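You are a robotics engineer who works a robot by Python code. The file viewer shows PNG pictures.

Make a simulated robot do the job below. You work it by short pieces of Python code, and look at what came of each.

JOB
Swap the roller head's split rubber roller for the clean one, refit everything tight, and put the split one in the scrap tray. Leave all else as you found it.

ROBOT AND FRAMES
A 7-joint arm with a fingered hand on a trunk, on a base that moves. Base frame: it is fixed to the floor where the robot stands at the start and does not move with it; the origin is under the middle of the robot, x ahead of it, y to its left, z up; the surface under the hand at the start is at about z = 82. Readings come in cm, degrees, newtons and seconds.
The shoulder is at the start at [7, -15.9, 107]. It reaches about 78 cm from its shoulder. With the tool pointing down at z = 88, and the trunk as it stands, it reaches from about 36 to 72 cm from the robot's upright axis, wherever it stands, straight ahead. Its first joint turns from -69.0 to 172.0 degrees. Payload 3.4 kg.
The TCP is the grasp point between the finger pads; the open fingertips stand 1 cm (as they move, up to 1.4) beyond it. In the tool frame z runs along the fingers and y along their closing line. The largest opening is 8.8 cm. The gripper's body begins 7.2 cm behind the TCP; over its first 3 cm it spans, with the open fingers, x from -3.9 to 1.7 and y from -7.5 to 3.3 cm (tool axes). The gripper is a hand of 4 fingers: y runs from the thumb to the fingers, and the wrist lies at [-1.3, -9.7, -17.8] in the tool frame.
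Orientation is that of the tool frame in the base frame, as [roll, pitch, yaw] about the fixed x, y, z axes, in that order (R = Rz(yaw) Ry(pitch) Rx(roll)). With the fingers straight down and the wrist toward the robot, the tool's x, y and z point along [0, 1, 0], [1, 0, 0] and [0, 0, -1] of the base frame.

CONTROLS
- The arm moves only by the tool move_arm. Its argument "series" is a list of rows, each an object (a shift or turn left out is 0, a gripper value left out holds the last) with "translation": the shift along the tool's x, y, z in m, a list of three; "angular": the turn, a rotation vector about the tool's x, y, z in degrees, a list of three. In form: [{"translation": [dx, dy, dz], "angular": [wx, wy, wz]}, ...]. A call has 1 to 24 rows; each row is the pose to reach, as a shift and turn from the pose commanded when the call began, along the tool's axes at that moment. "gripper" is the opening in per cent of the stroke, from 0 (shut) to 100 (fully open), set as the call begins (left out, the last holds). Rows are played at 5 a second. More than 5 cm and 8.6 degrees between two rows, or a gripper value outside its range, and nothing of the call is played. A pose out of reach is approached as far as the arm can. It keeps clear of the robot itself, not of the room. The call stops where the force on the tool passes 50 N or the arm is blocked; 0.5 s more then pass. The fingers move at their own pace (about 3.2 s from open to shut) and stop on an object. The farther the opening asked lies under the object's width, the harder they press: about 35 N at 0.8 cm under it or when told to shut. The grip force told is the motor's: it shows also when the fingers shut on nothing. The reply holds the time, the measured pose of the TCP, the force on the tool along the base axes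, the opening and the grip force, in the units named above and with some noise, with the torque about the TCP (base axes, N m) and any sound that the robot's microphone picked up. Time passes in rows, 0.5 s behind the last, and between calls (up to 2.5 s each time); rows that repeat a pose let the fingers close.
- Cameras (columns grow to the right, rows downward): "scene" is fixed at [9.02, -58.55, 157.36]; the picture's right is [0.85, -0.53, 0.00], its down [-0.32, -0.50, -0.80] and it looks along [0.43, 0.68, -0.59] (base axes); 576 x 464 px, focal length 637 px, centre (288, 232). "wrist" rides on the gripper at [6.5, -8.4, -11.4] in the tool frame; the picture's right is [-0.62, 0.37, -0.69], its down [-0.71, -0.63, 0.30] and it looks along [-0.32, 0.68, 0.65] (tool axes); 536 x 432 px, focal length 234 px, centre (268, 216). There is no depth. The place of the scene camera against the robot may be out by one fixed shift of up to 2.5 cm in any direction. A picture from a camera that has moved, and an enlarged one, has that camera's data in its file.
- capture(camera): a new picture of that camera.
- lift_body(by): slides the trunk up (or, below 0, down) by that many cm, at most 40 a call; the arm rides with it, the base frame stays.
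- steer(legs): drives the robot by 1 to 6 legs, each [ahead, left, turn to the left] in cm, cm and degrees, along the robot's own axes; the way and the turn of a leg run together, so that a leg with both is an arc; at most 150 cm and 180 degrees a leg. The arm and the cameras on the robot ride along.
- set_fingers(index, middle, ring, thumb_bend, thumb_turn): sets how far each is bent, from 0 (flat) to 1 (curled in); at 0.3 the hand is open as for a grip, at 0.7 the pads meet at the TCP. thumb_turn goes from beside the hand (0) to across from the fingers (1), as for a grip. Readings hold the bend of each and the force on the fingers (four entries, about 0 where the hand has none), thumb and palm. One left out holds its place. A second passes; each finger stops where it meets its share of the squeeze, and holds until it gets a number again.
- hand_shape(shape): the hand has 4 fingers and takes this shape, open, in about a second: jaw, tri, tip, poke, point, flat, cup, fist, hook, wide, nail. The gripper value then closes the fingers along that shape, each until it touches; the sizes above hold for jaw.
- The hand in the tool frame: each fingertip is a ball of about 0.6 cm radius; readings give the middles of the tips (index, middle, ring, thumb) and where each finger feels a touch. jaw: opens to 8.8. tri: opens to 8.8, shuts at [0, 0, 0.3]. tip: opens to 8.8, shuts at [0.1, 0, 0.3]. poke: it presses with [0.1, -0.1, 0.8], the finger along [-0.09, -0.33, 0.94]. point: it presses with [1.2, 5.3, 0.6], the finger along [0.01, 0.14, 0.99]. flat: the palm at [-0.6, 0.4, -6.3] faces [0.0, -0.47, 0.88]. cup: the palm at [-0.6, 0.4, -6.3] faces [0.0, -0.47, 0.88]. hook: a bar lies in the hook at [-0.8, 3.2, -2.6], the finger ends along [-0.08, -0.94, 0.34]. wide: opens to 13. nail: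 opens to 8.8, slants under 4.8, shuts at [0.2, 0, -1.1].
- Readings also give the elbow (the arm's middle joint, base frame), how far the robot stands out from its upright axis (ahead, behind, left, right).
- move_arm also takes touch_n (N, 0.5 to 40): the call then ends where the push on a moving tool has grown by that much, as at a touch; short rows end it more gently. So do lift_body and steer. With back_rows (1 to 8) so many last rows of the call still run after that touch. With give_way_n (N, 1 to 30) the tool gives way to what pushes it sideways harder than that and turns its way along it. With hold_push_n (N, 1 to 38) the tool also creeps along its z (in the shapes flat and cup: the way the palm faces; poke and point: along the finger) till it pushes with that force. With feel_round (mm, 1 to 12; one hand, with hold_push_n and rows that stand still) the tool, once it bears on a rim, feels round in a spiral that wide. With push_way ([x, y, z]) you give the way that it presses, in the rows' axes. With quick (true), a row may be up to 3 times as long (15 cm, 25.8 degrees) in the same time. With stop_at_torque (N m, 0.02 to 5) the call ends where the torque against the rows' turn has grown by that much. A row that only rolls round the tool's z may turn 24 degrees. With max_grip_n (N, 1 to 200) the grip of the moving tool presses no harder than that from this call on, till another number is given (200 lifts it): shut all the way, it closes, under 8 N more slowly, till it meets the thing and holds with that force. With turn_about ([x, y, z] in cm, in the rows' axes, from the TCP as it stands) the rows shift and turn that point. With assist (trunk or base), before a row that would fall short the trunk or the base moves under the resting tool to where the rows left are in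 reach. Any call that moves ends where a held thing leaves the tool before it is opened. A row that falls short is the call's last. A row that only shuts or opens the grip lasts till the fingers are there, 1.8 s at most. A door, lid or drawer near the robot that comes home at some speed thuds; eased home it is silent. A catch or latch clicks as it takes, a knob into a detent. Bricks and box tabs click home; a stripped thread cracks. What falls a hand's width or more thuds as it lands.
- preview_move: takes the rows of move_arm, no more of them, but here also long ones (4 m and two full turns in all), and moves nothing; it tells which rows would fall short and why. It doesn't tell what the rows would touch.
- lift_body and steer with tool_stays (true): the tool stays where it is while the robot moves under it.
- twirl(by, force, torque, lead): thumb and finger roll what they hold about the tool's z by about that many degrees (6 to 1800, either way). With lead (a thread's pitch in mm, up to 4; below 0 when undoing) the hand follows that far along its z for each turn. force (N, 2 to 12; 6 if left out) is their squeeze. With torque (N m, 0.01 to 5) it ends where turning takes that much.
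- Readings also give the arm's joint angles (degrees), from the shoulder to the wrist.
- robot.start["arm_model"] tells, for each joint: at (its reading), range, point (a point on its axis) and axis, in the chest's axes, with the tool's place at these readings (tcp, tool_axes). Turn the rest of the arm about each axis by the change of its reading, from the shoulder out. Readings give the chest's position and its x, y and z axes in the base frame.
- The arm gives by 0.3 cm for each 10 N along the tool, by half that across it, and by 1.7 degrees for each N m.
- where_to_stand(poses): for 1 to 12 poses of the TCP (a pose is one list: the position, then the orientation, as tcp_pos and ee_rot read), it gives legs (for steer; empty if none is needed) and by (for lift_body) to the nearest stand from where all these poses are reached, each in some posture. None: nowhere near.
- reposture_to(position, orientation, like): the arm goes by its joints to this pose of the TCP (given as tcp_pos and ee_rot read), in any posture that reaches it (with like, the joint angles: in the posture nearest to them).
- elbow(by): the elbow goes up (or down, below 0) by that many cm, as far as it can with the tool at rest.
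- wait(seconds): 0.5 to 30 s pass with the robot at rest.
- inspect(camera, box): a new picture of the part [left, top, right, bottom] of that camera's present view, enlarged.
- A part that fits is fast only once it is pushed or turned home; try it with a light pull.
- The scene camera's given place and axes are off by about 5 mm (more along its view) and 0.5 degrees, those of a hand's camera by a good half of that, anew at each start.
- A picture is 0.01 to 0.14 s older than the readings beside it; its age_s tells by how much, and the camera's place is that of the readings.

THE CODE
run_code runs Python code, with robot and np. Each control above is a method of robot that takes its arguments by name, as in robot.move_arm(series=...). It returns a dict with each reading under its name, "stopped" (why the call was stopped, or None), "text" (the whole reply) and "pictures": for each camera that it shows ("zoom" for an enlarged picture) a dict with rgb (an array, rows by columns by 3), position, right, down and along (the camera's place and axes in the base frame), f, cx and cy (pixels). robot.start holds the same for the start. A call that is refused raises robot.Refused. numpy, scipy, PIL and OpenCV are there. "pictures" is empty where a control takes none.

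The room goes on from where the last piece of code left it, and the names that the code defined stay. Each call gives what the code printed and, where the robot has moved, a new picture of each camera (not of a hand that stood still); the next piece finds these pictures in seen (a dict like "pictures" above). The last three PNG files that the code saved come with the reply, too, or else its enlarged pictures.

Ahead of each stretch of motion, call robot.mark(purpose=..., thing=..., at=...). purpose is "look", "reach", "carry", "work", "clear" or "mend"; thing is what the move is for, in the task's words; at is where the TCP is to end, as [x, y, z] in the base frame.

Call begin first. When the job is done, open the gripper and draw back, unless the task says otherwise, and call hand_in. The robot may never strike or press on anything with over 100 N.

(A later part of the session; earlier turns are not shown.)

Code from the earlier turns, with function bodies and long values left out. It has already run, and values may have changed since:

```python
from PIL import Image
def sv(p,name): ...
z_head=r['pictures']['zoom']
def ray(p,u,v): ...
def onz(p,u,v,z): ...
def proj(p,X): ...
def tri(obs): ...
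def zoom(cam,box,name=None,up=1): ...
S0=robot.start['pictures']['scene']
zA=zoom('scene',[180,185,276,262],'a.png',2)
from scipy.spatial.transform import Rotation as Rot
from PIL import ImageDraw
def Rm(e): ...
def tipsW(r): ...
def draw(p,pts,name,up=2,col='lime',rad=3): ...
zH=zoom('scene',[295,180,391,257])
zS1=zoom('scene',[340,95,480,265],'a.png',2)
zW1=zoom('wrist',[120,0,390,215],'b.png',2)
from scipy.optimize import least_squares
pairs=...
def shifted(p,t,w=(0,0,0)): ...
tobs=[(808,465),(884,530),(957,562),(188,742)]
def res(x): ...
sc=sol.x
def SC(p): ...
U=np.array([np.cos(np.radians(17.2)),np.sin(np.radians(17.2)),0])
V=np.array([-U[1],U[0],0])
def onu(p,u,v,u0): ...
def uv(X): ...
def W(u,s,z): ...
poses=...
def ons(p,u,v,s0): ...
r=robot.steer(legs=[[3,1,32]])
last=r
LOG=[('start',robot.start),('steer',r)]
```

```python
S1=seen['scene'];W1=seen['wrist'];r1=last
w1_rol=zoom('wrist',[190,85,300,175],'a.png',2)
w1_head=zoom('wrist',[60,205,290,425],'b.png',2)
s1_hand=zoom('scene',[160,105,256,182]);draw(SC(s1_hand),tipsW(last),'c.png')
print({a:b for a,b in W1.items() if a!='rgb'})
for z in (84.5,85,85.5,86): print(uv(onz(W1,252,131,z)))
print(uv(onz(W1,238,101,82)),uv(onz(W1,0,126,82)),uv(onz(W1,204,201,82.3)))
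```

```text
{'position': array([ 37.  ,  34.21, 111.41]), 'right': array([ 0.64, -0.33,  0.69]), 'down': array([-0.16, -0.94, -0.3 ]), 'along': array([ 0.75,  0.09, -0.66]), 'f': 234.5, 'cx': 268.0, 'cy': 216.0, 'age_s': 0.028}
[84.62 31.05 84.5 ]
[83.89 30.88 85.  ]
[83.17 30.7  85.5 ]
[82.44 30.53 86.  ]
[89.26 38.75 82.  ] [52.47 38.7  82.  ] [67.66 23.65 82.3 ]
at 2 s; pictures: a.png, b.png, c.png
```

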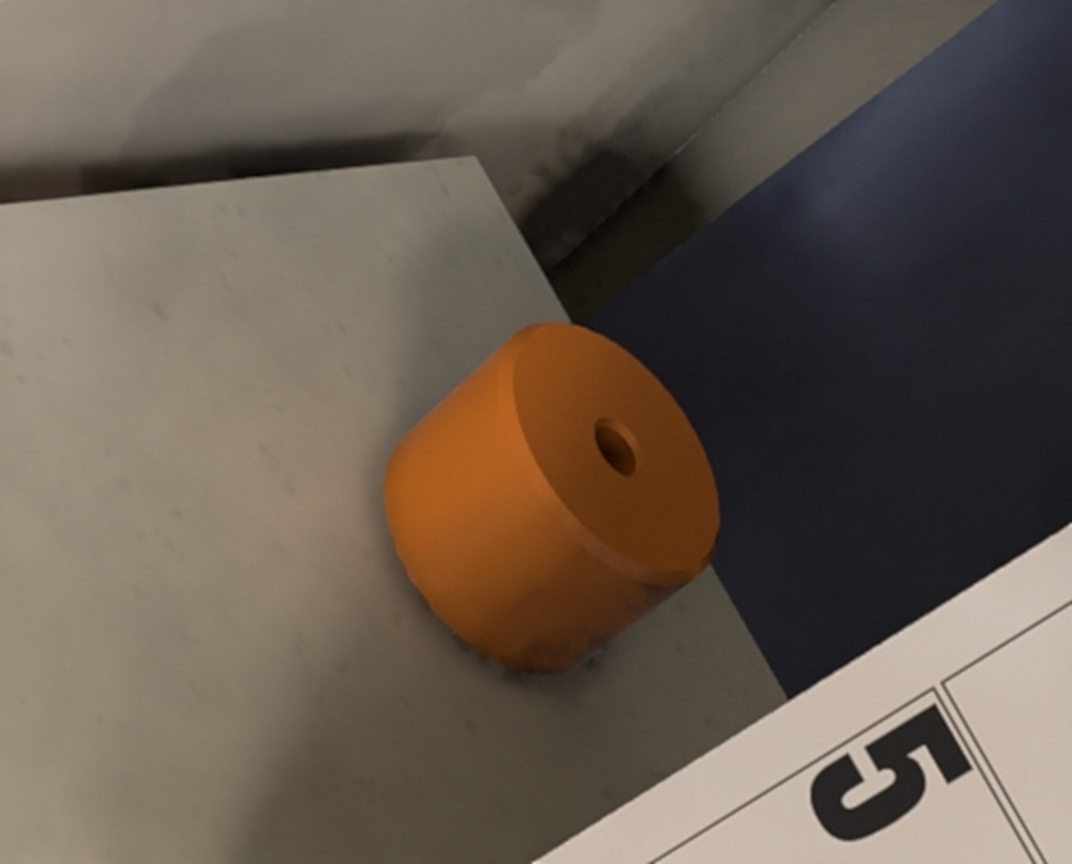

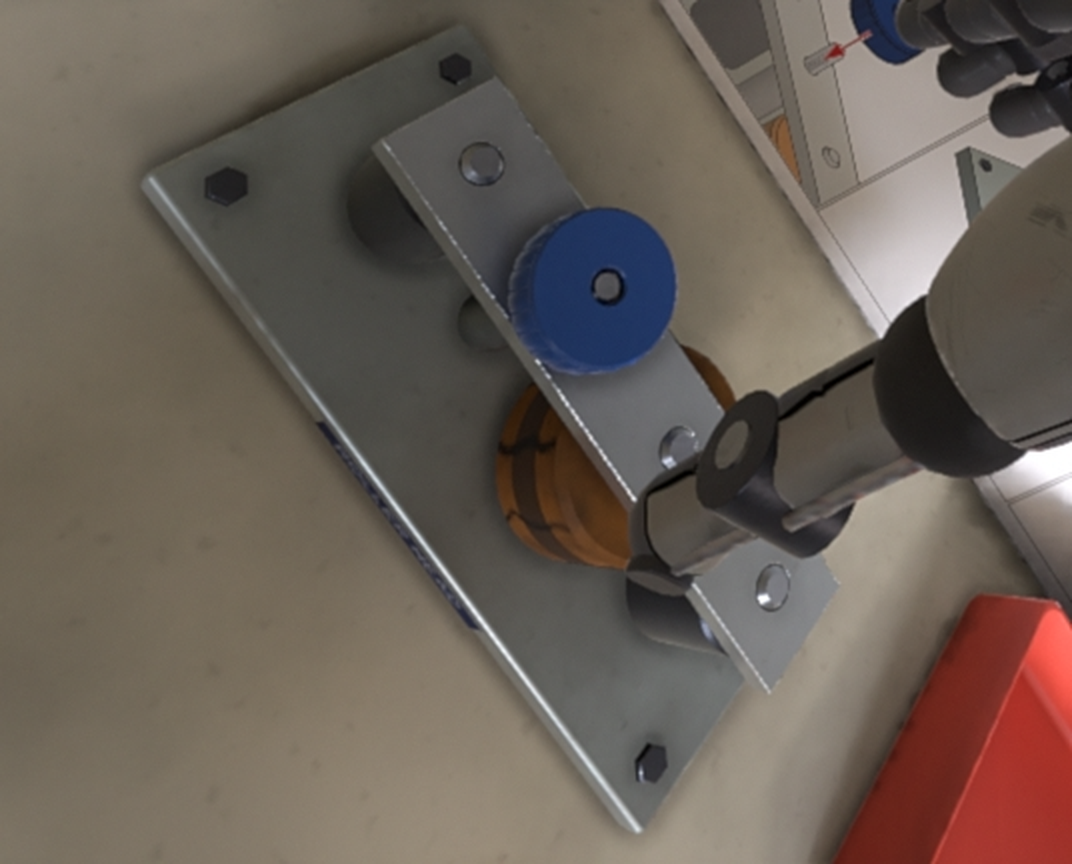

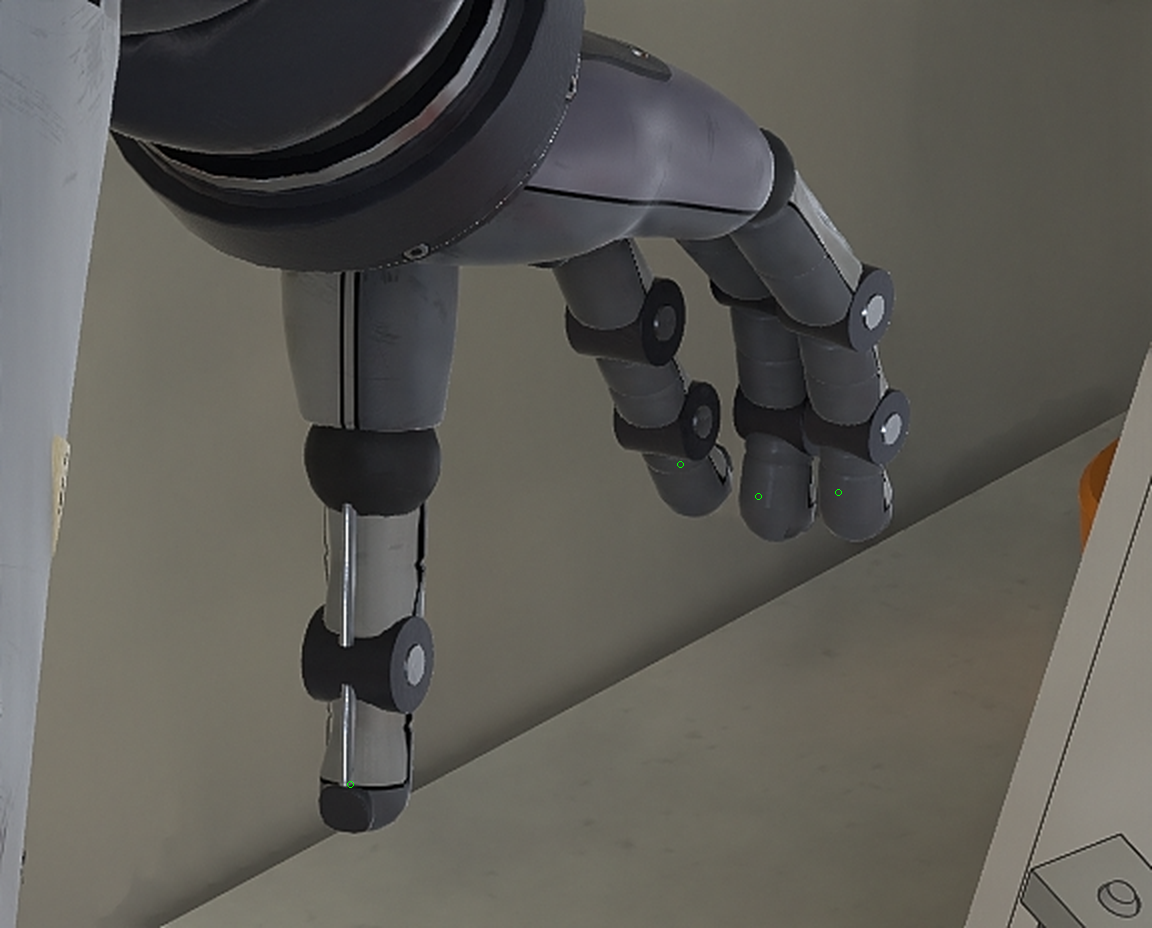

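```python
np.set_printoptions(precision=3,suppress=True)
for i in range(4):
    r=robot.capture(camera='wrist');p=r['pictures']['wrist'];print(p['position'],p['along'],p['right'],[k for k in r.keys()],r.get('tcp_pos'))
w1_card=zoom('wrist',[200,70,480,400],'a.png',2)
s1_card=zoom('scene',[230,50,480,280],'b.png',2)
s1_6=zoom('scene',[340,190,436,267],'c.png',2)
```

```text
[ 37.    34.21 111.41] [ 0.75   0.087 -0.655] [ 0.642 -0.33   0.691] ['stopped', 'text', 'taken', 'pictures'] None
[ 37.    34.21 111.41] [ 0.75   0.087 -0.655] [ 0.642 -0.33   0.691] ['stopped', 'text', 'taken', 'pictures'] None
[ 37.    34.21 111.41] [ 0.75   0.087 -0.655] [ 0.642 -0.33   0.691] ['stopped', 'text', 'taken', 'pictures'] None
[ 37.    34.21 111.41] [ 0.75   0.087 -0.655] [ 0.642 -0.33   0.691] ['stopped', 'text', 'taken', 'pictures'] None
at 2 s; pictures: a.png, b.png, c.png
```

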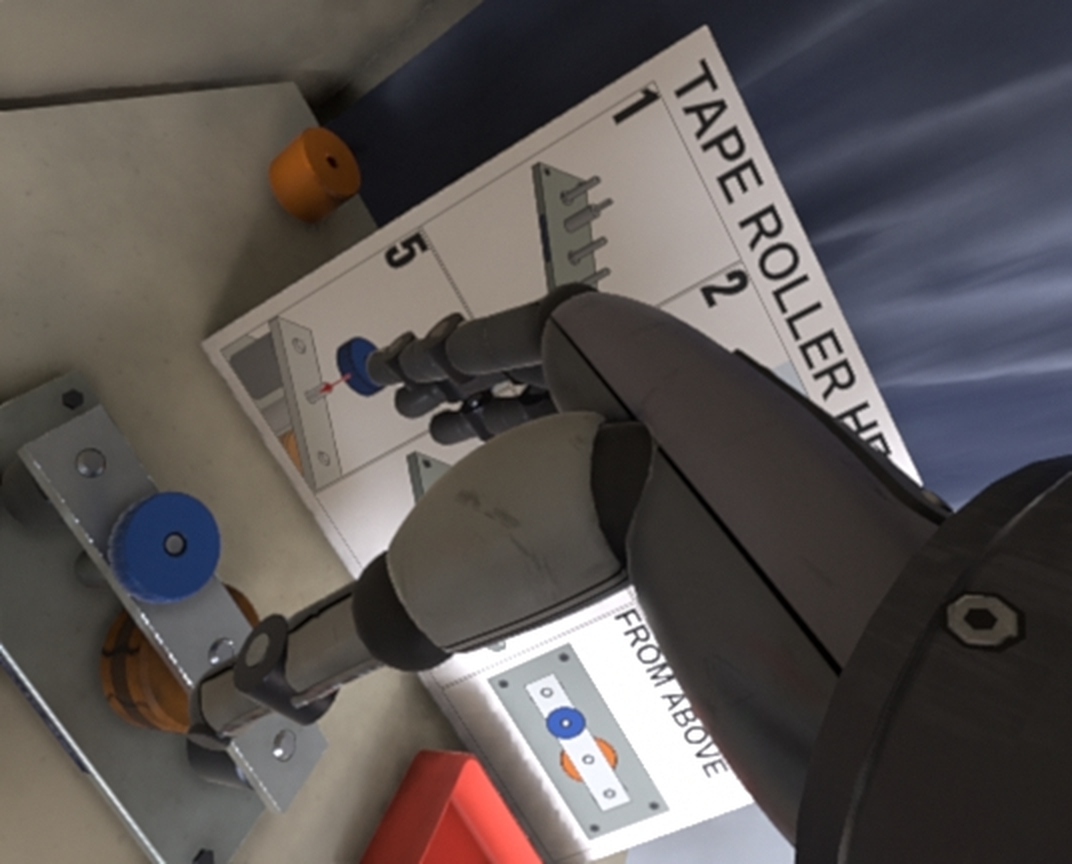

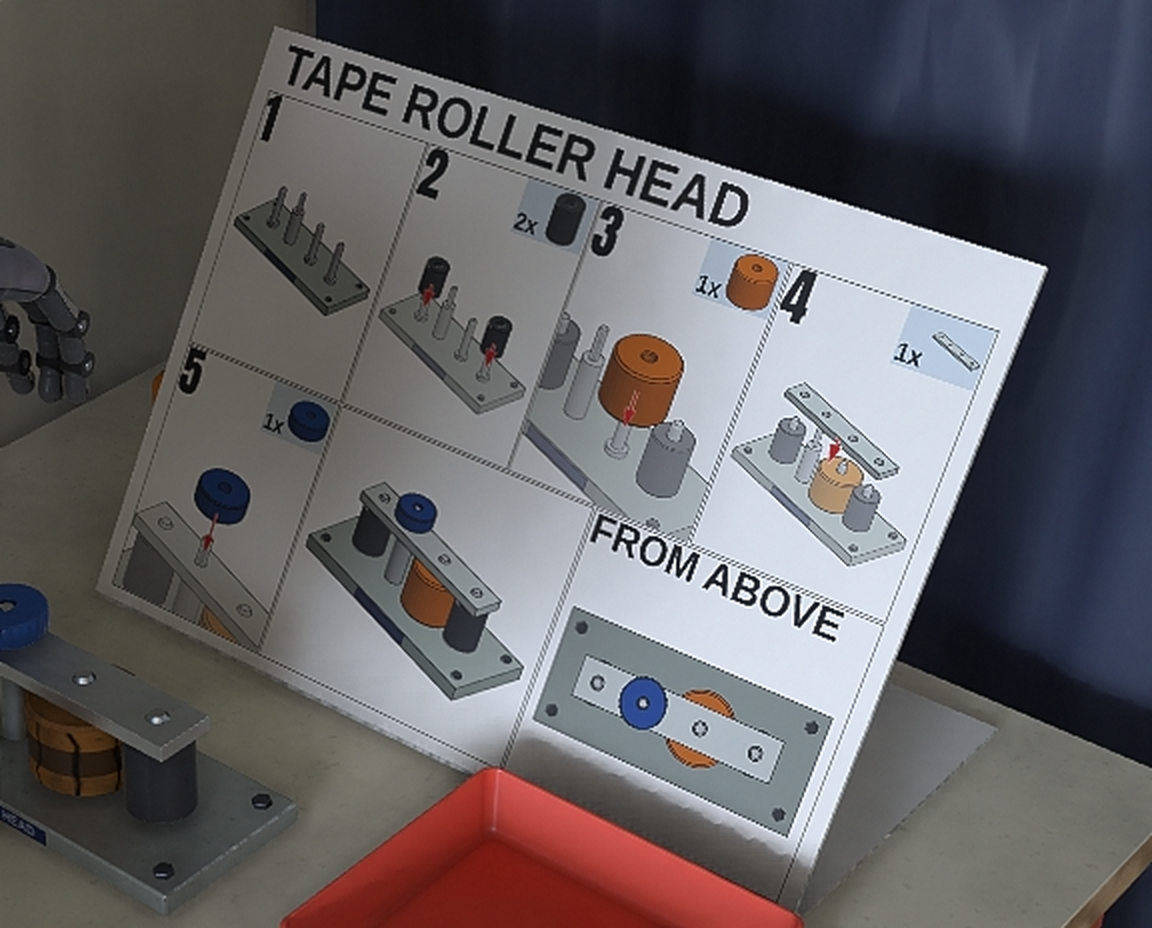

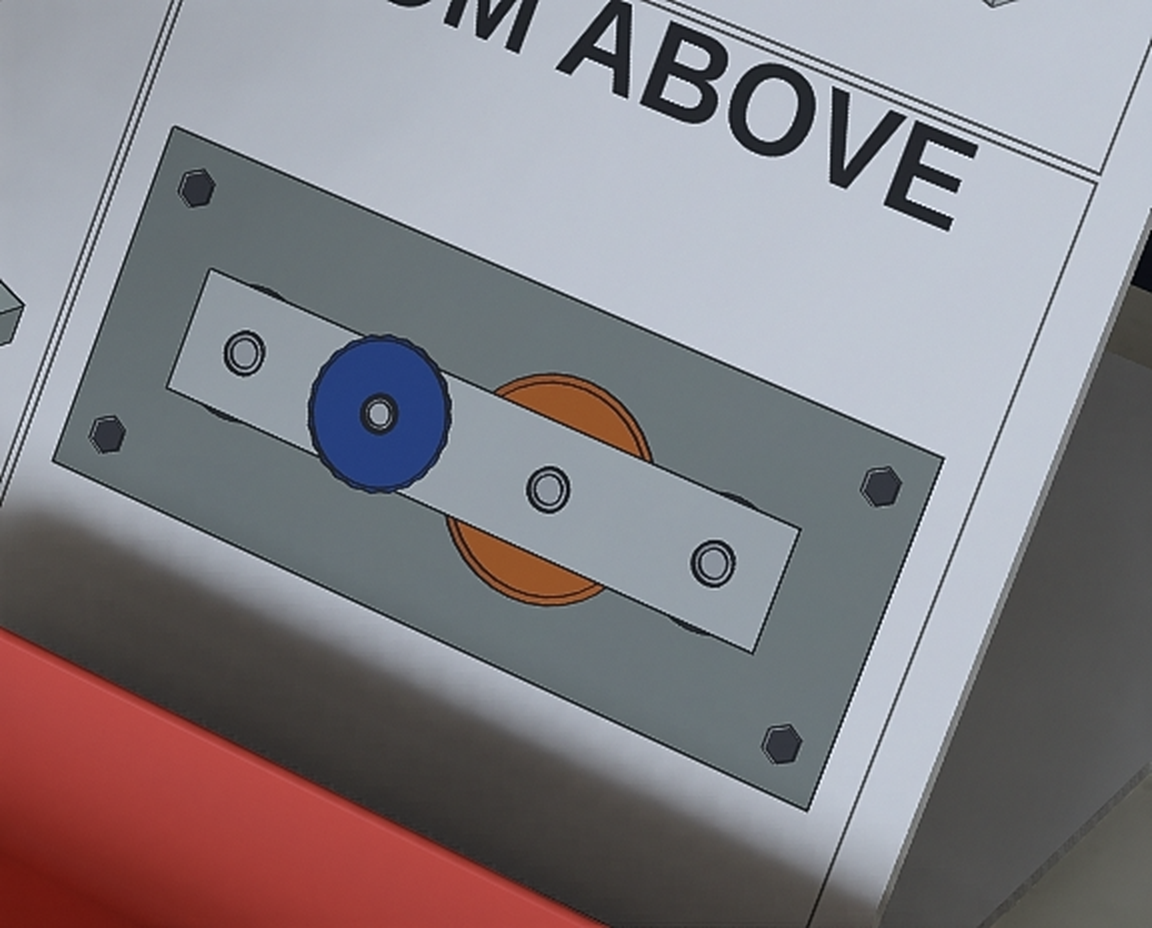

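```python
OBS=[]  # (point, view id, picture, u, v, sigma)  u,v in the picture's own pixels
def add(view,p,d,sig=0.8,up=2):
    for n,(u,v) in d.items(): OBS.append((n,view,p,u/up,v/up,sig))
names=['cardTR','frameTR','p4b1','p4b2','p4b3','faTR','faBR','faBL','faM','faR','p6b','p4h1','p4h4','tabFR']
add('S',zS1,{n:a for n,(a,b) in zip(names,pairs)}); add('W0',zW1,{n:b for n,(a,b) in zip(names,pairs)})
add('W0',zW1,dict(faTL=(191,364),faL=(206,462),faN=(277,516)))
add('S',s1_6,dict(faTL=(196.5,188),faBL=(107.5,435),faTR=(881,487),faBR=(782,745),faL=(244,353),faN=(379.5,413.5),faM=(548,489.5),faR=(713,563.5)))
add('W1',w1_card,dict(faTL=(564,657),faBL=(503,684),faTR=(655,805),faBR=(595,828),faL=(546.5,692),faN=(565.5,723),faM=(588,759),faR=(609.5,793.5),cardTL=(706,24),cardBL=(202,344),p5a=(299,346),p5b=(324,458),frameTL=(655,81)))
add('S',s1_card,dict(cardTL=(275,26),cardBL=(96,589),p5a=(166,523),p5b=(244,610),frameTL=(269,91)))
add('S',zA,dict(pinL=(241,189),stud=(406,185),pinR=(854,513),plA=(98,194),plB=(244,111),plC=(1011,510),plD=(868,609)),sig=1.0)
add('W1',w1_head,dict(pinL=(481,163.5),stud=(607,286),pinR=(772,586),plA=(382,139),plB=(497,76),plC=(840,582),plD=(771,692),boltFL=(226,185),boltBL=(456,68),boltFR=(653,763)),sig=1.0)
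add('S',z_head,dict(boltFL=(96,208.5),boltFR=(376,368)),up=1,sig=1.0)
TIPOBS=[]
def addtips(view,p,r,obs,sig):
    for X,o in zip(tipsW(r),obs):
        if o is not None: TIPOBS.append((X,view,p,o[0]/2,o[1]/2,sig))
addtips('S',zH,robot.start,tobs,4)
addtips('S',s1_hand,r1,[(692,480),(777,503),(856,503),(367,790)],4)
addtips('W1',w1_card,r1,[(386,370),(414,400),(449,427),None],3)
def wcorr(p,m,e=np.zeros(6)):
    C=np.stack([p['right'],p['down'],p['along']],1)
    return shifted(p,C@m[:3]+e[:3],C@m[3:6]+e[3:6])
CAL=dict(s=sc.copy(),m=np.zeros(6),e={},P={})
def cam(view,p,c=None):
    c=c or CAL
    return shifted(p,c['s'][:3],c['s'][3:]) if view=='S' else wcorr(p,c['m'],c['e'].get(view,np.zeros(6)))
EXTRA=[lambda P:[(P[k][2]-P['pinL'][2])/0.03 for k in('pinR','plA','plB','plC','plD')]]
def BA(verbose=True):
    from collections import defaultdict
    by=defaultdict(list)
    for o in OBS: by[o[0]].append(o)
    pn=[n for n in by if len({o[1] for o in by[n]})>1]
    vs=sorted({o[1] for o in OBS if o[1]!='S'})
    x0=np.r_[CAL['s'],CAL['m'],np.zeros(6*len(vs)),np.concatenate([tri([(cam(o[1],o[2]),o[3],o[4]) for o in by[n]])[0] for n in pn])]
    def unp(x): return dict(s=x[:6],m=x[6:12],e={v:x[12+6*i:18+6*i] for i,v in enumerate(vs)},P={n:x[12+6*len(vs)+3*i:][:3] for i,n in enumerate(pn)})
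    def f(x):
        c=unp(x);o=[];cache={}
        def C(v,p):
            if id(p) not in cache: cache[id(p)]=cam(v,p,c)
            return cache[id(p)]
        for n in pn:
            for _,v,p,a,b,s in by[n]: o+=list((proj(C(v,p),c['P'][n])-[a,b])/s)
        for X,v,p,a,b,s in TIPOBS: o+=list((proj(C(v,p) if v=='S' else wcorr(p,c['m']),X)-[a,b])/s)
        o+=list(c['s'][:3]/1.5)+list(c['s'][3:]/0.45)+list(c['m'][:3]/0.3)+list(c['m'][3:]/0.3)
        for v in vs: o+=list(c['e'][v][:3]/0.04)+list(c['e'][v][3:]/0.08)
        for g in EXTRA: o+=list(g(c['P']))
        return np.array(o)
    sol=least_squares(f,x0,loss='soft_l1');CAL.update(unp(sol.x))
    sd=unp(np.sqrt(np.diag(np.linalg.inv(sol.jac.T@sol.jac))))
    print('rms',np.sqrt(np.mean(sol.fun**2)),'max',np.abs(sol.fun).max());print('s',CAL['s'],sd['s']);print('m',CAL['m'],sd['m'])
    if verbose:
        for v in vs: print(v,CAL['e'][v])
        for n in pn:
            if not n.startswith(('fa','p4','p5','p6','frame')): print(n,uv(CAL['P'][n]),sd['P'][n])
    return sol
sol=BA()
for X,v,p,a,b,s in TIPOBS: print(v,proj(cam(v,p),X)-[a,b])
```

```text
rms 0.26122951216386636 max 1.1056851871103106
s [-0.587 -0.196 -0.509  0.021  0.47   0.43 ] [0.457 0.217 0.401 0.154 0.24  0.185]
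m [ 0.153 -0.148  0.147  0.1   -0.029  0.212] [0.104 0.102 0.103 0.186 0.213 0.133]
W0 [ 0.007  0.002  0.016  0.009 -0.018 -0.004]
W1 [ 0.003 -0.002 -0.009 -0.002  0.002  0.003]
cardTR [ 83.448 -17.882 108.57 ] [0.2   0.132 0.143]
tabFR [ 89.905 -26.915  82.127] [0.333 0.184 0.271]
cardTL [ 82.649  24.122 108.595] [0.205 0.195 0.155]
cardBL [67.57  23.707 82.78 ] [0.187 0.197 0.223]
pinL [55.967 21.425 88.546] [0.096 0.128 0.111]
stud [55.968 17.404 90.384] [0.091 0.121 0.114]
pinR [56.002  7.879 88.554] [0.091 0.11  0.112]
plA [54.395 23.081 88.543] [0.093 0.129 0.114]
plB [57.565 23.096 88.542] [0.102 0.135 0.115]
plC [57.631  6.159 88.542] [0.095 0.11  0.112]
plD [54.429  6.083 88.543] [0.087 0.106 0.112]
boltFL [52.649 24.199 83.519] [0.108 0.14  0.155]
boltFR [52.697  4.626 83.564] [0.103 0.111 0.137]
S [ 4.423 -0.551]
S [-1.395  0.173]
S [-1.034 -1.303]
S [ 0.938 -1.031]
S [ 2.448 -2.094]
S [-1.096  1.993]
S [-1.013 -0.167]
S [0.55  1.055]
W1 [ 1.066 -0.639]
W1 [-1.91   1.172]
W1 [-1.487  0.659]
at 2 s; pictures: none, as the robot has not moved
```

```python
def circ(c,r,n=72,R=None):
    t=np.linspace(0,2*np.pi,n+1);P=np.stack([r*np.cos(t),r*np.sin(t),0*t],1)
    if R is not None: P=P@R.T
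    return np.asarray(c)+P
def over(p,lines,name,up=2,pts=()):
    im=Image.fromarray(p['rgb']).resize((p['rgb'].shape[1]*up,p['rgb'].shape[0]*up),Image.LANCZOS);d=ImageDraw.Draw(im)
    for L in lines:
        q=proj(p,L)*up; d.line([tuple(a) for a in q],fill='lime',width=1)
    for X in pts:
        u,v=proj(p,X)*up; d.ellipse([u-3,v-3,u+3,v+3],outline='red')
    im.save(name)
L=[circ(W(55.97,17.4,90.4),1.9),circ(W(55.97,17.4,89.0),1.9),circ(W(55.99,12.5,87.35),2.65),circ(W(55.99,12.5,83.7),2.65),circ(W(56,7.88,83.7),1.7)]
over(cam('S',zA),L,'a.png');over(cam('W1',w1_head),L,'b.png')
X=onz(cam('W1',w1_rol),617/2,446/2,86.0);print(uv(X))
over(cam('W1',w1_rol),[circ(X,2.45),circ(X,.45),circ(X-[0,0,.2],2.65),circ(X-[0,0,3.7],2.65)],'c.png')
print(uv(onz(cam('S',zA),636/2,397/2,88.55)))
print(uv(onu(cam('S',zA),868/2,648/2,54.42)))
print(uv(onu(cam('S',z_head),379,413,51.6)),uv(onu(cam('S',z_head),379,397,51.6)))
```

```text
[83.222 30.504 86.   ]
[56.016 12.549 88.55 ]
[54.42   6.129 87.797]
[51.6    3.455 82.201] [51.6    3.401 83.202]
at 2 s; pictures: a.png, b.png, c.png
```

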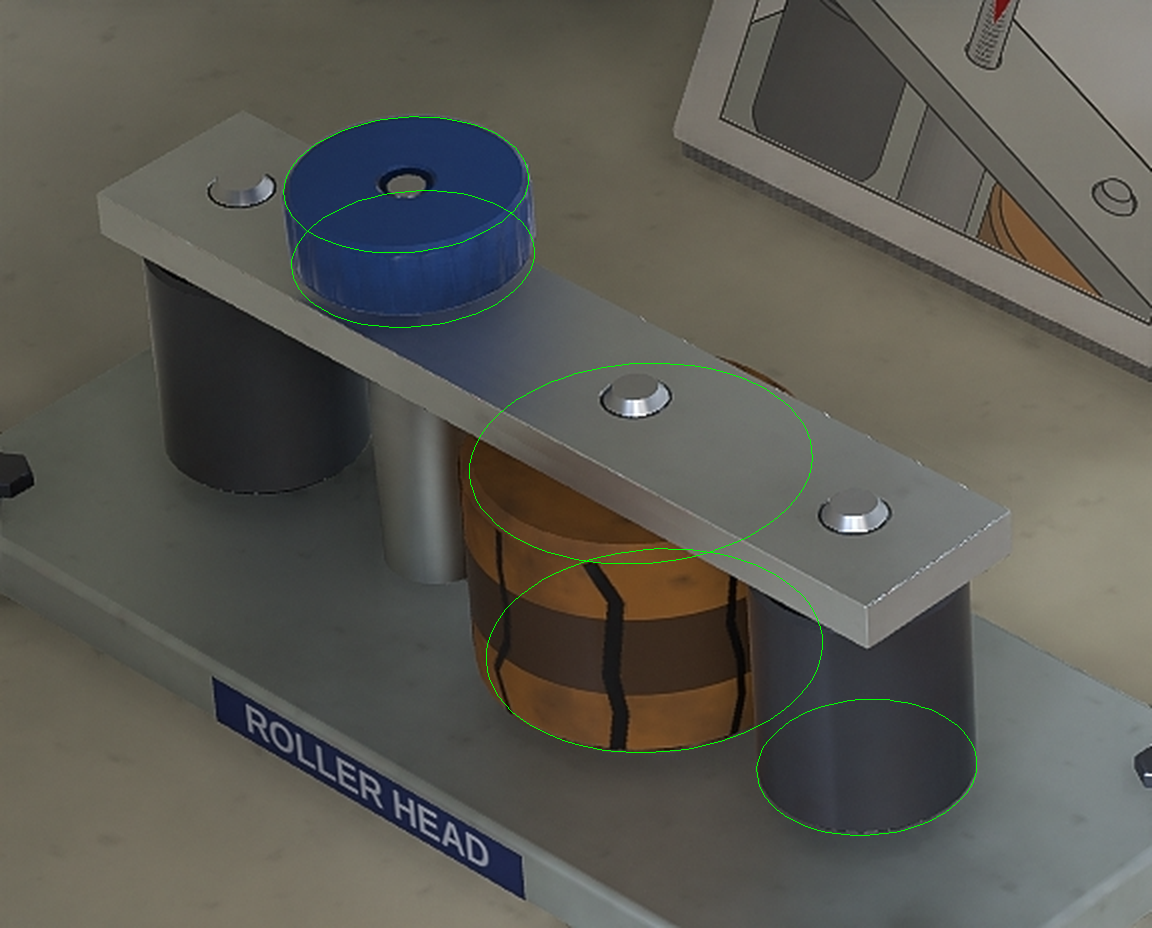

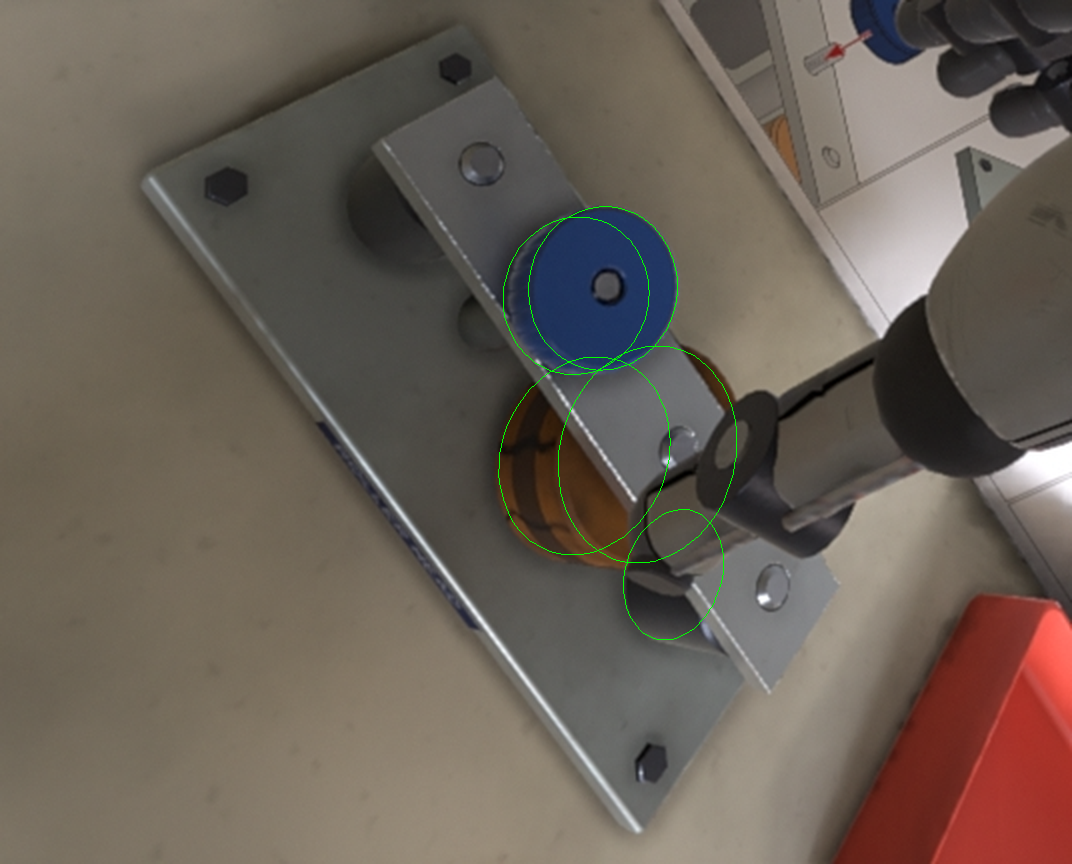

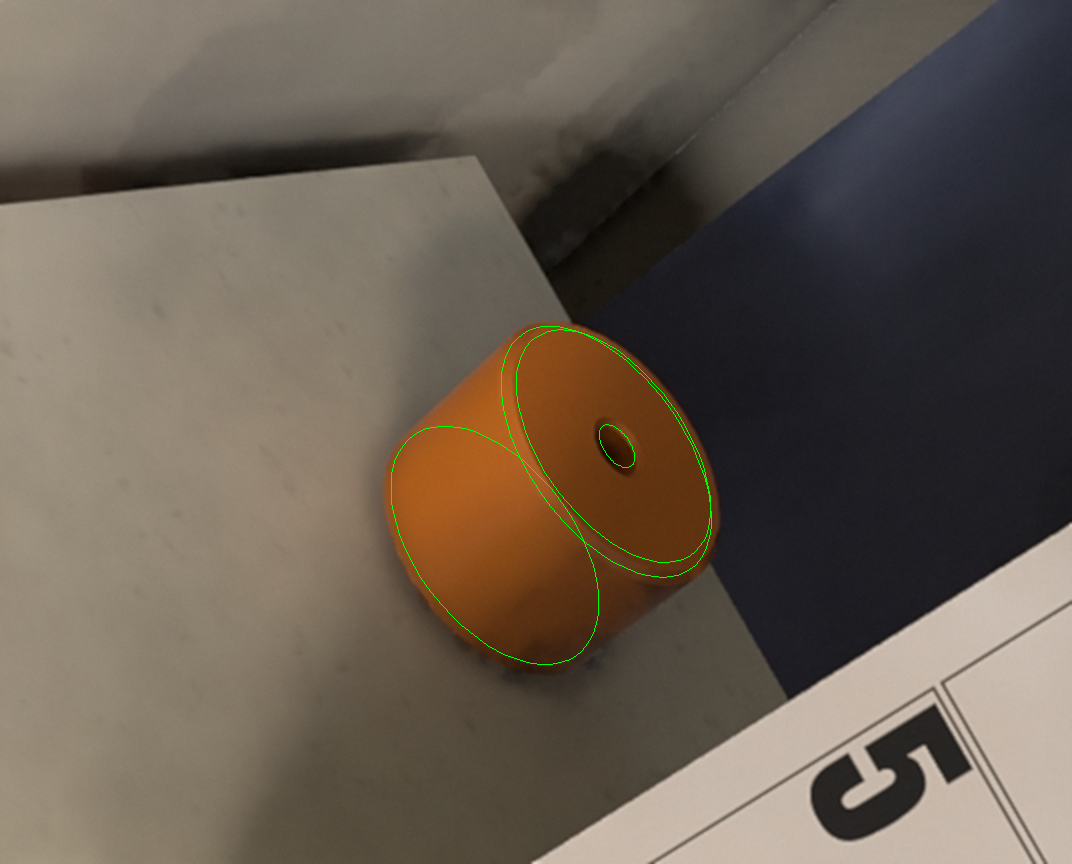

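```python
from scipy.spatial.transform import Slerp
def brief(r):
    print('t',r['t'],'stopped:',r['stopped']);print(' tcp',r['tcp_pos'],'usz',uv(np.array(r['tcp_pos'])),'rot',r['ee_rot'])
    skip=('t:','tcp_pos','ee_rot','chest','stands','trunk','robot x','shape')
    print(' '+'\n '.join(l for l in r['text'].split('\n') if not l.startswith(skip)))
def do(name,quiet=False,**k):
    global last
    r=getattr(robot,name)(**k);last=r;LOG.append((name,r))
    if not quiet: brief(r)
    return r
def pose(r=None):
    r=r or last; return np.array(r['tcp_pos'],float),Rm(r['ee_rot'])
def down(yaw): return Rm([180,0,yaw])
def rows_for(poses,base=None):
    p0,R0=base or pose()
    return [dict(translation=[float(a) for a in R0.T@(np.asarray(p)-p0)/100],angular=[float(a) for a in np.degrees(Rot.from_matrix(R0.T@R).as_rotvec())]) for p,R in poses]
def path(wps,step=2.5,astep=5,blend=2.0,n=None,base=None):
    """smooth path through waypoints [(p,R)], corners rounded, eased at both ends"""
    p0,R0=base or pose();P=[p0]+[np.asarray(w[0],float) for w in wps];Rs=Rot.from_matrix([R0]+[w[1] for w in wps])
    d=[max(np.linalg.norm(P[i+1]-P[i]),np.degrees((Rs[i].inv()*Rs[i+1]).magnitude())*step/astep,1e-3) for i in range(len(wps))]
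    T=np.r_[0,np.cumsum(d)];P=np.array(P);sl=Slerp(T,Rs)
    lin=lambda t:np.array([np.interp(t,T,P[:,k]) for k in range(3)])
    def at(t):
        for i in range(1,len(T)-1):
            b=min(blend,d[i-1]/2,d[i]/2)
            if abs(t-T[i])<b:
                a=(t-T[i]+b)/(2*b);return (1-a)**2*lin(T[i]-b)+2*a*(1-a)*P[i]+a*a*lin(T[i]+b)
        return lin(t)
    n=n or int(min(24,max(2,np.ceil(T[-1]/step*1.35))))
    x=np.arange(1,n+1)/n;e=0.35*x+0.65*(3*x**2-2*x**3)
    return [(at(t),sl(min(t,T[-1])).as_matrix()) for t in e*T[-1]]
def go(wps,step=2.5,astep=5,blend=2.0,n=None,hold=0,base=None,**k):
    ps=path(wps,step,astep,blend,n,base);ps+=[ps[-1]]*hold
    return do('move_arm',series=rows_for(ps,base),**k)
def mark(purpose,thing,at): robot.mark(purpose=purpose,thing=thing,at=[round(float(a),2) for a in at])
STUD=W(55.97,17.40,90.4)
YN=122.0
mark('reach','thumb nut of the roller head',[STUD[0],STUD[1],89.8+0.6])
do('hand_shape',shape='tip')
r2=go([([STUD[0],STUD[1],93.5],down(YN))],step=1.5,gripper=62)
```

```text
t 3.1 stopped: None
 tcp [47.55, 33.1, 100.01] usz [ 55.211  17.559 100.01 ] rot [-180.0, -0.1, 122.0]
 contact_force: [-0.5, 0.4, 0.0]
 torque: [-0.03, -0.01, -0.05]
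 finger_gap: 8.81
 finger_force: 0.2
 bend: [0.31, 0.9, 0.91, 0.33, 0.97]
 finger forces: [0.0, 0.0, 0.0, 0.1, 0.0, 0.0]
 fingertips: [[-0.03, 4.98, 0.17], [-0.76, -0.28, -3.54], [-2.07, -0.63, -4.13], [-0.05, -5.03, 0.15]]
 joint angles: [152.4, -5.9, 26.8, 93.8, -44.7, -31.5, 57.5]
 elbow: [27.43, 3.65, 130.25]
t 5.8 stopped: None
 tcp [48.22, 33.19, 93.6] usz [55.878 17.447 93.6  ] rot [-180.0, -0.1, 122.0]
 contact_force: [0.3, -0.5, 0.5]
 torque: [0.04, 0.01, 0.02]
 finger_gap: 5.28
 finger_force: 0.1
 bend: [0.45, 0.93, 0.95, 0.46, 1.0]
 finger forces: [0.0, 0.1, 0.0, 0.1, 0.1, 0.0]
 fingertips: [[0.02, 3.32, 0.29], [-0.85, -0.34, -3.9], [-2.04, -0.64, -4.69], [0.03, -3.42, 0.29]]
 joint angles: [147.4, -12.8, 20.4, 96.0, -46.2, -20.6, 63.4]
 elbow: [27.3, 6.92, 128.31]
 joints allow a turn about the tool's z of: [0.0, -130.0]
at 6 s; pictures: scene, wrist
```

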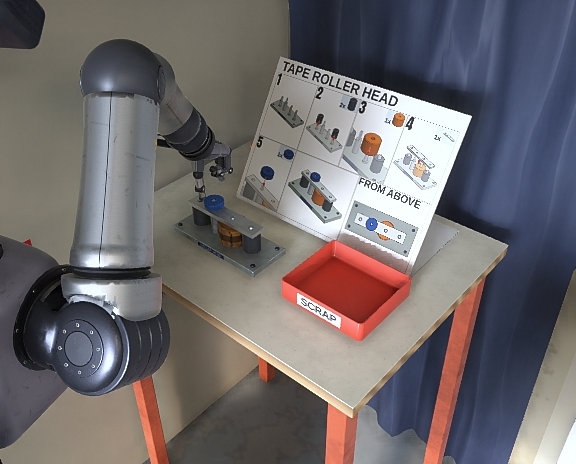

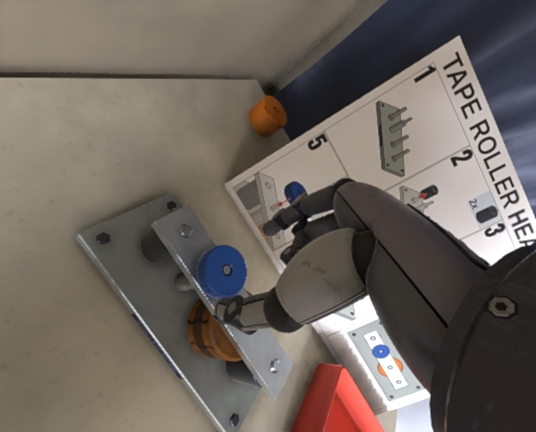

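```python
W2=seen['wrist']
w2_head=zoom('wrist',[70,190,310,432],'a.png',2)
w2_card=zoom('wrist',[215,25,490,240],'b.png',2)
s2_hand=zoom('scene',[170,150,266,227]);over(cam('S',s2_hand),[],'c.png',pts=tipsW(last))
```

```text
at 6 s; pictures: a.png, b.png, c.png
```

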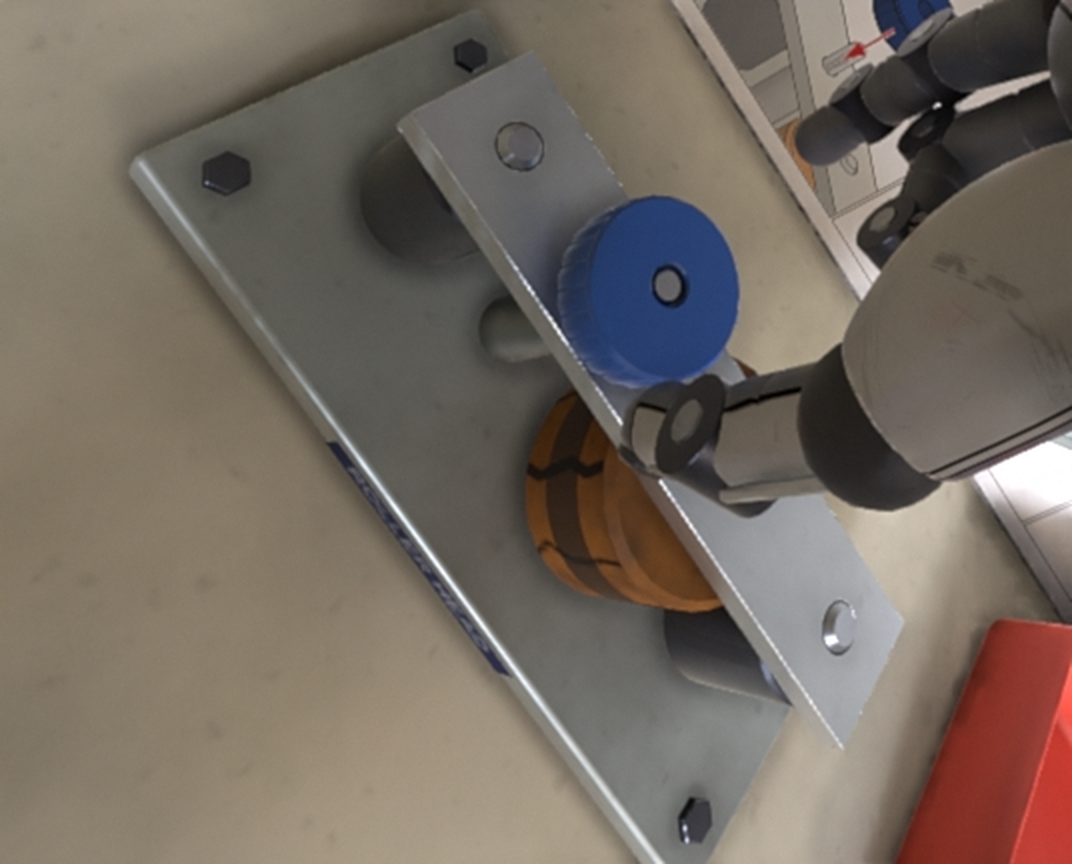

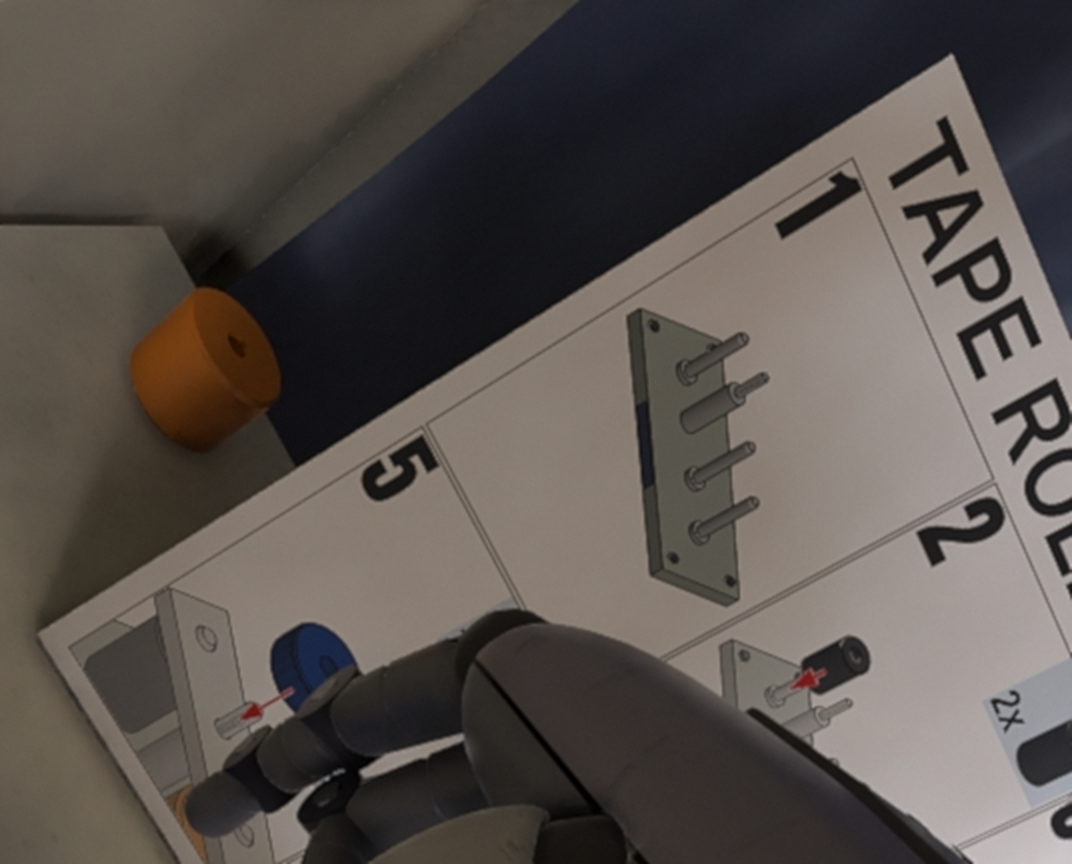

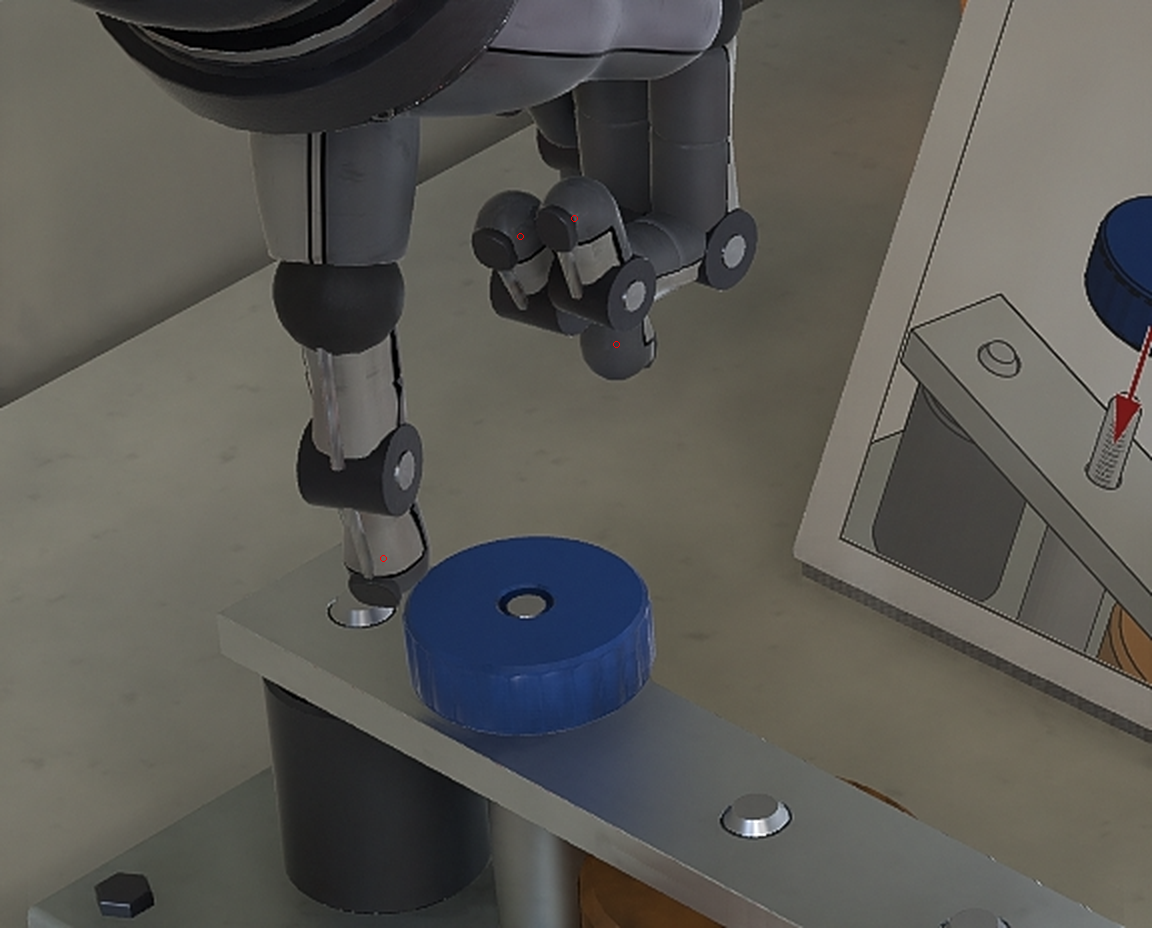

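```python
add('W2',w2_head,dict(pinL=(520,146),stud=(668,286),pinR=(839,627),plA=(411,113),plB=(533,50),plC=(904,624),plD=(843,748),boltFL=(226,172),boltBL=(471,54),boltFR=(698,820)),sig=1.0)
add('W2',w2_card,dict(cardTL=(951,53),cardBL=(38,635),frameTL=(853,158),p5a=(206,638),rol=(237,345),tabFL=(162,226)))
add('W1',w1_rol,dict(rol=(617,446),tabFL=(475,156)),sig=1.5)
addtips('S',s2_hand,r2,[(616,346),(513,227),(579,213),(387,560)],2.5)
addtips('W2',w2_card,r2,[(214,808),None,None,None],3)
sol=BA()
AM=robot.start['arm_model']
def fk(q):
    R=np.eye(3);t=np.zeros(3);pts=[]
    for i in range(7):
        a=np.array(AM['axis'][i]);a=a/np.linalg.norm(a);p=np.array(AM['point'][i]);pts.append(R@p+t)
        Ri=Rot.from_rotvec(a*np.radians(q[i]-AM['at'][i])).as_matrix()
        t=t+R@(p-Ri@p);R=R@Ri
    return R@np.array(AM['tcp'])+t,R@np.array(AM['tool_axes']).T,np.array(pts)
def chest(r=None):
    r=r or last;return np.array(r['chest position']),np.array(r['chest axes']).T
c,C=chest();p,R,pts=fk(last['joint angles']);print(c+C@p,last['tcp_pos'],c+C@pts[3],last['elbow'])
lo,hi=np.array(AM['range']).T
def ik(P,R,q0,ch=None,w=0.002):
    c,C=ch or chest()
    def f(q):
        p,Rr,_=fk(q);return np.r_[c+C@p-P,Rot.from_matrix(C@Rr@R.T).as_rotvec()*30,(q-q0)*w]
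    s=least_squares(f,np.clip(q0,lo+1,hi-1),bounds=(lo,hi));return s.x,np.linalg.norm(s.fun[:6]),np.array([c+C@a for a in fk(s.x)[2]])
q0=np.array(last['joint angles'])
for n,P,y in [('nut',W(56,17.4,90.1),122),('nut107',W(56,17.4,90.1),107),('plate',W(56,14.6,88.4),107.2),('roller',W(56,12.5,86),107.2),('lay',W(46,12,83),107.2),('laynut',W(46,27,83.5),122),('tray',W(58,-12,85),95)]:
    q,e,pts=ik(P,down(y),q0);print(n,np.round(q),round(e,2),uv(pts[3]))
    print('   ',robot.preview_move(series=rows_for([(P,down(y))]))['text'])
```

```text
rms 0.32582553821941757 max 1.6643940406004276
s [-0.46  -0.167 -0.522  0.019  0.52   0.466] [0.407 0.197 0.35  0.132 0.215 0.159]
m [ 0.15  -0.155  0.176  0.099 -0.089  0.168] [0.082 0.084 0.083 0.179 0.197 0.112]
W0 [ 0.006  0.002  0.018  0.007 -0.021 -0.003]
W1 [-0.005 -0.017 -0.003 -0.023  0.011  0.001]
W2 [ 0.008  0.012 -0.009  0.019  0.     0.003]
cardTR [ 83.449 -17.85  108.518] [0.172 0.113 0.128]
tabFR [ 89.891 -26.864  82.082] [0.295 0.169 0.244]
cardTL [ 82.647  24.157 108.543] [0.167 0.139 0.125]
cardBL [67.556 23.74  82.742] [0.156 0.144 0.179]
pinL [55.939 21.405 88.552] [0.07  0.095 0.083]
stud [55.941 17.391 90.385] [0.067 0.089 0.085]
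pinR [55.975  7.867 88.562] [0.069 0.083 0.084]
plA [54.367 23.064 88.549] [0.067 0.097 0.086]
plB [57.533 23.08  88.548] [0.075 0.102 0.087]
plC [57.581  6.132 88.556] [0.075 0.088 0.085]
plD [54.417  6.089 88.541] [0.067 0.082 0.084]
boltFL [52.612 24.184 83.528] [0.079 0.106 0.127]
boltBL [59.177 24.189 83.543] [0.394 0.234 0.795]
boltFR [52.684  4.63  83.561] [0.081 0.086 0.105]
rol [83.037 30.482 86.043] [0.595 0.376 0.426]
tabFL [89.098 38.563 82.473] [0.745 0.61  0.558]
[48.071 33.272 93.652] [48.22, 33.19, 93.6] [ 27.272   7.051 128.36 ] [27.3, 6.92, 128.31]
nut [144. -18.  16.  96. -47. -15.  67.] 0.0 [ 28.493   0.878 126.783]
    every row is in reach
fingertips at the last pose, as now bent (base frame): [[51.2, 35.0, 89.7], [48.5, 32.4, 93.9], [49.0, 31.2, 94.7], [45.5, 31.4, 89.7]]
nut107 [144. -23.  16.  93. -43. -24.  80.] 0.0 [ 27.282   3.072 126.023]
    every row is in reach
fingertips at the last pose, as now bent (base frame): [[51.5, 34.2, 89.7], [48.3, 32.4, 93.9], [48.4, 31.1, 94.7], [45.1, 32.2, 89.7]]
plate [144. -23.  12.  99. -48. -18.  84.] 0.0 [ 27.364   2.942 126.071]
    every row is in reach
fingertips at the last pose, as now bent (base frame): [[52.3, 31.5, 88.0], [49.1, 29.7, 92.2], [49.2, 28.4, 93.0], [45.9, 29.6, 88.0]]
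roller [142. -23.  10. 102. -61. -13.  97.] 0.0 [ 28.18    3.034 125.381]
    every row is in reach
fingertips at the last pose, as now bent (base frame): [[53.0, 29.5, 85.6], [49.8, 27.7, 89.8], [49.9, 26.4, 90.6], [46.6, 27.5, 85.6]]
lay [ 141.  -10.   29.  121. -106.  -36.  141.] 0.0 [ 30.515  -1.7   126.752]
    every row is in reach
fingertips at the last pose, as now bent (base frame): [[43.6, 26.1, 82.6], [40.4, 24.3, 86.8], [40.5, 22.9, 87.6], [37.2, 24.1, 82.6]]
laynut [134. -23.  36.  94. -85. -34. 111.] 0.0 [ 29.594   4.553 122.657]
    every row is in reach
fingertips at the last pose, as now bent (base frame): [[38.8, 41.2, 83.1], [36.1, 38.6, 87.3], [36.6, 37.3, 88.1], [33.1, 37.6, 83.1]]
tray [139. -10. -21. 117. -36.  12.  61.] 0.0 [ 32.22   -3.679 126.209]
    every row is in reach
fingertips at the last pose, as now bent (base frame): [[62.3, 6.0, 84.7], [58.8, 4.9, 88.9], [58.6, 3.6, 89.7], [55.6, 5.4, 84.7]]
at 6 s; pictures: scene, wrist
```

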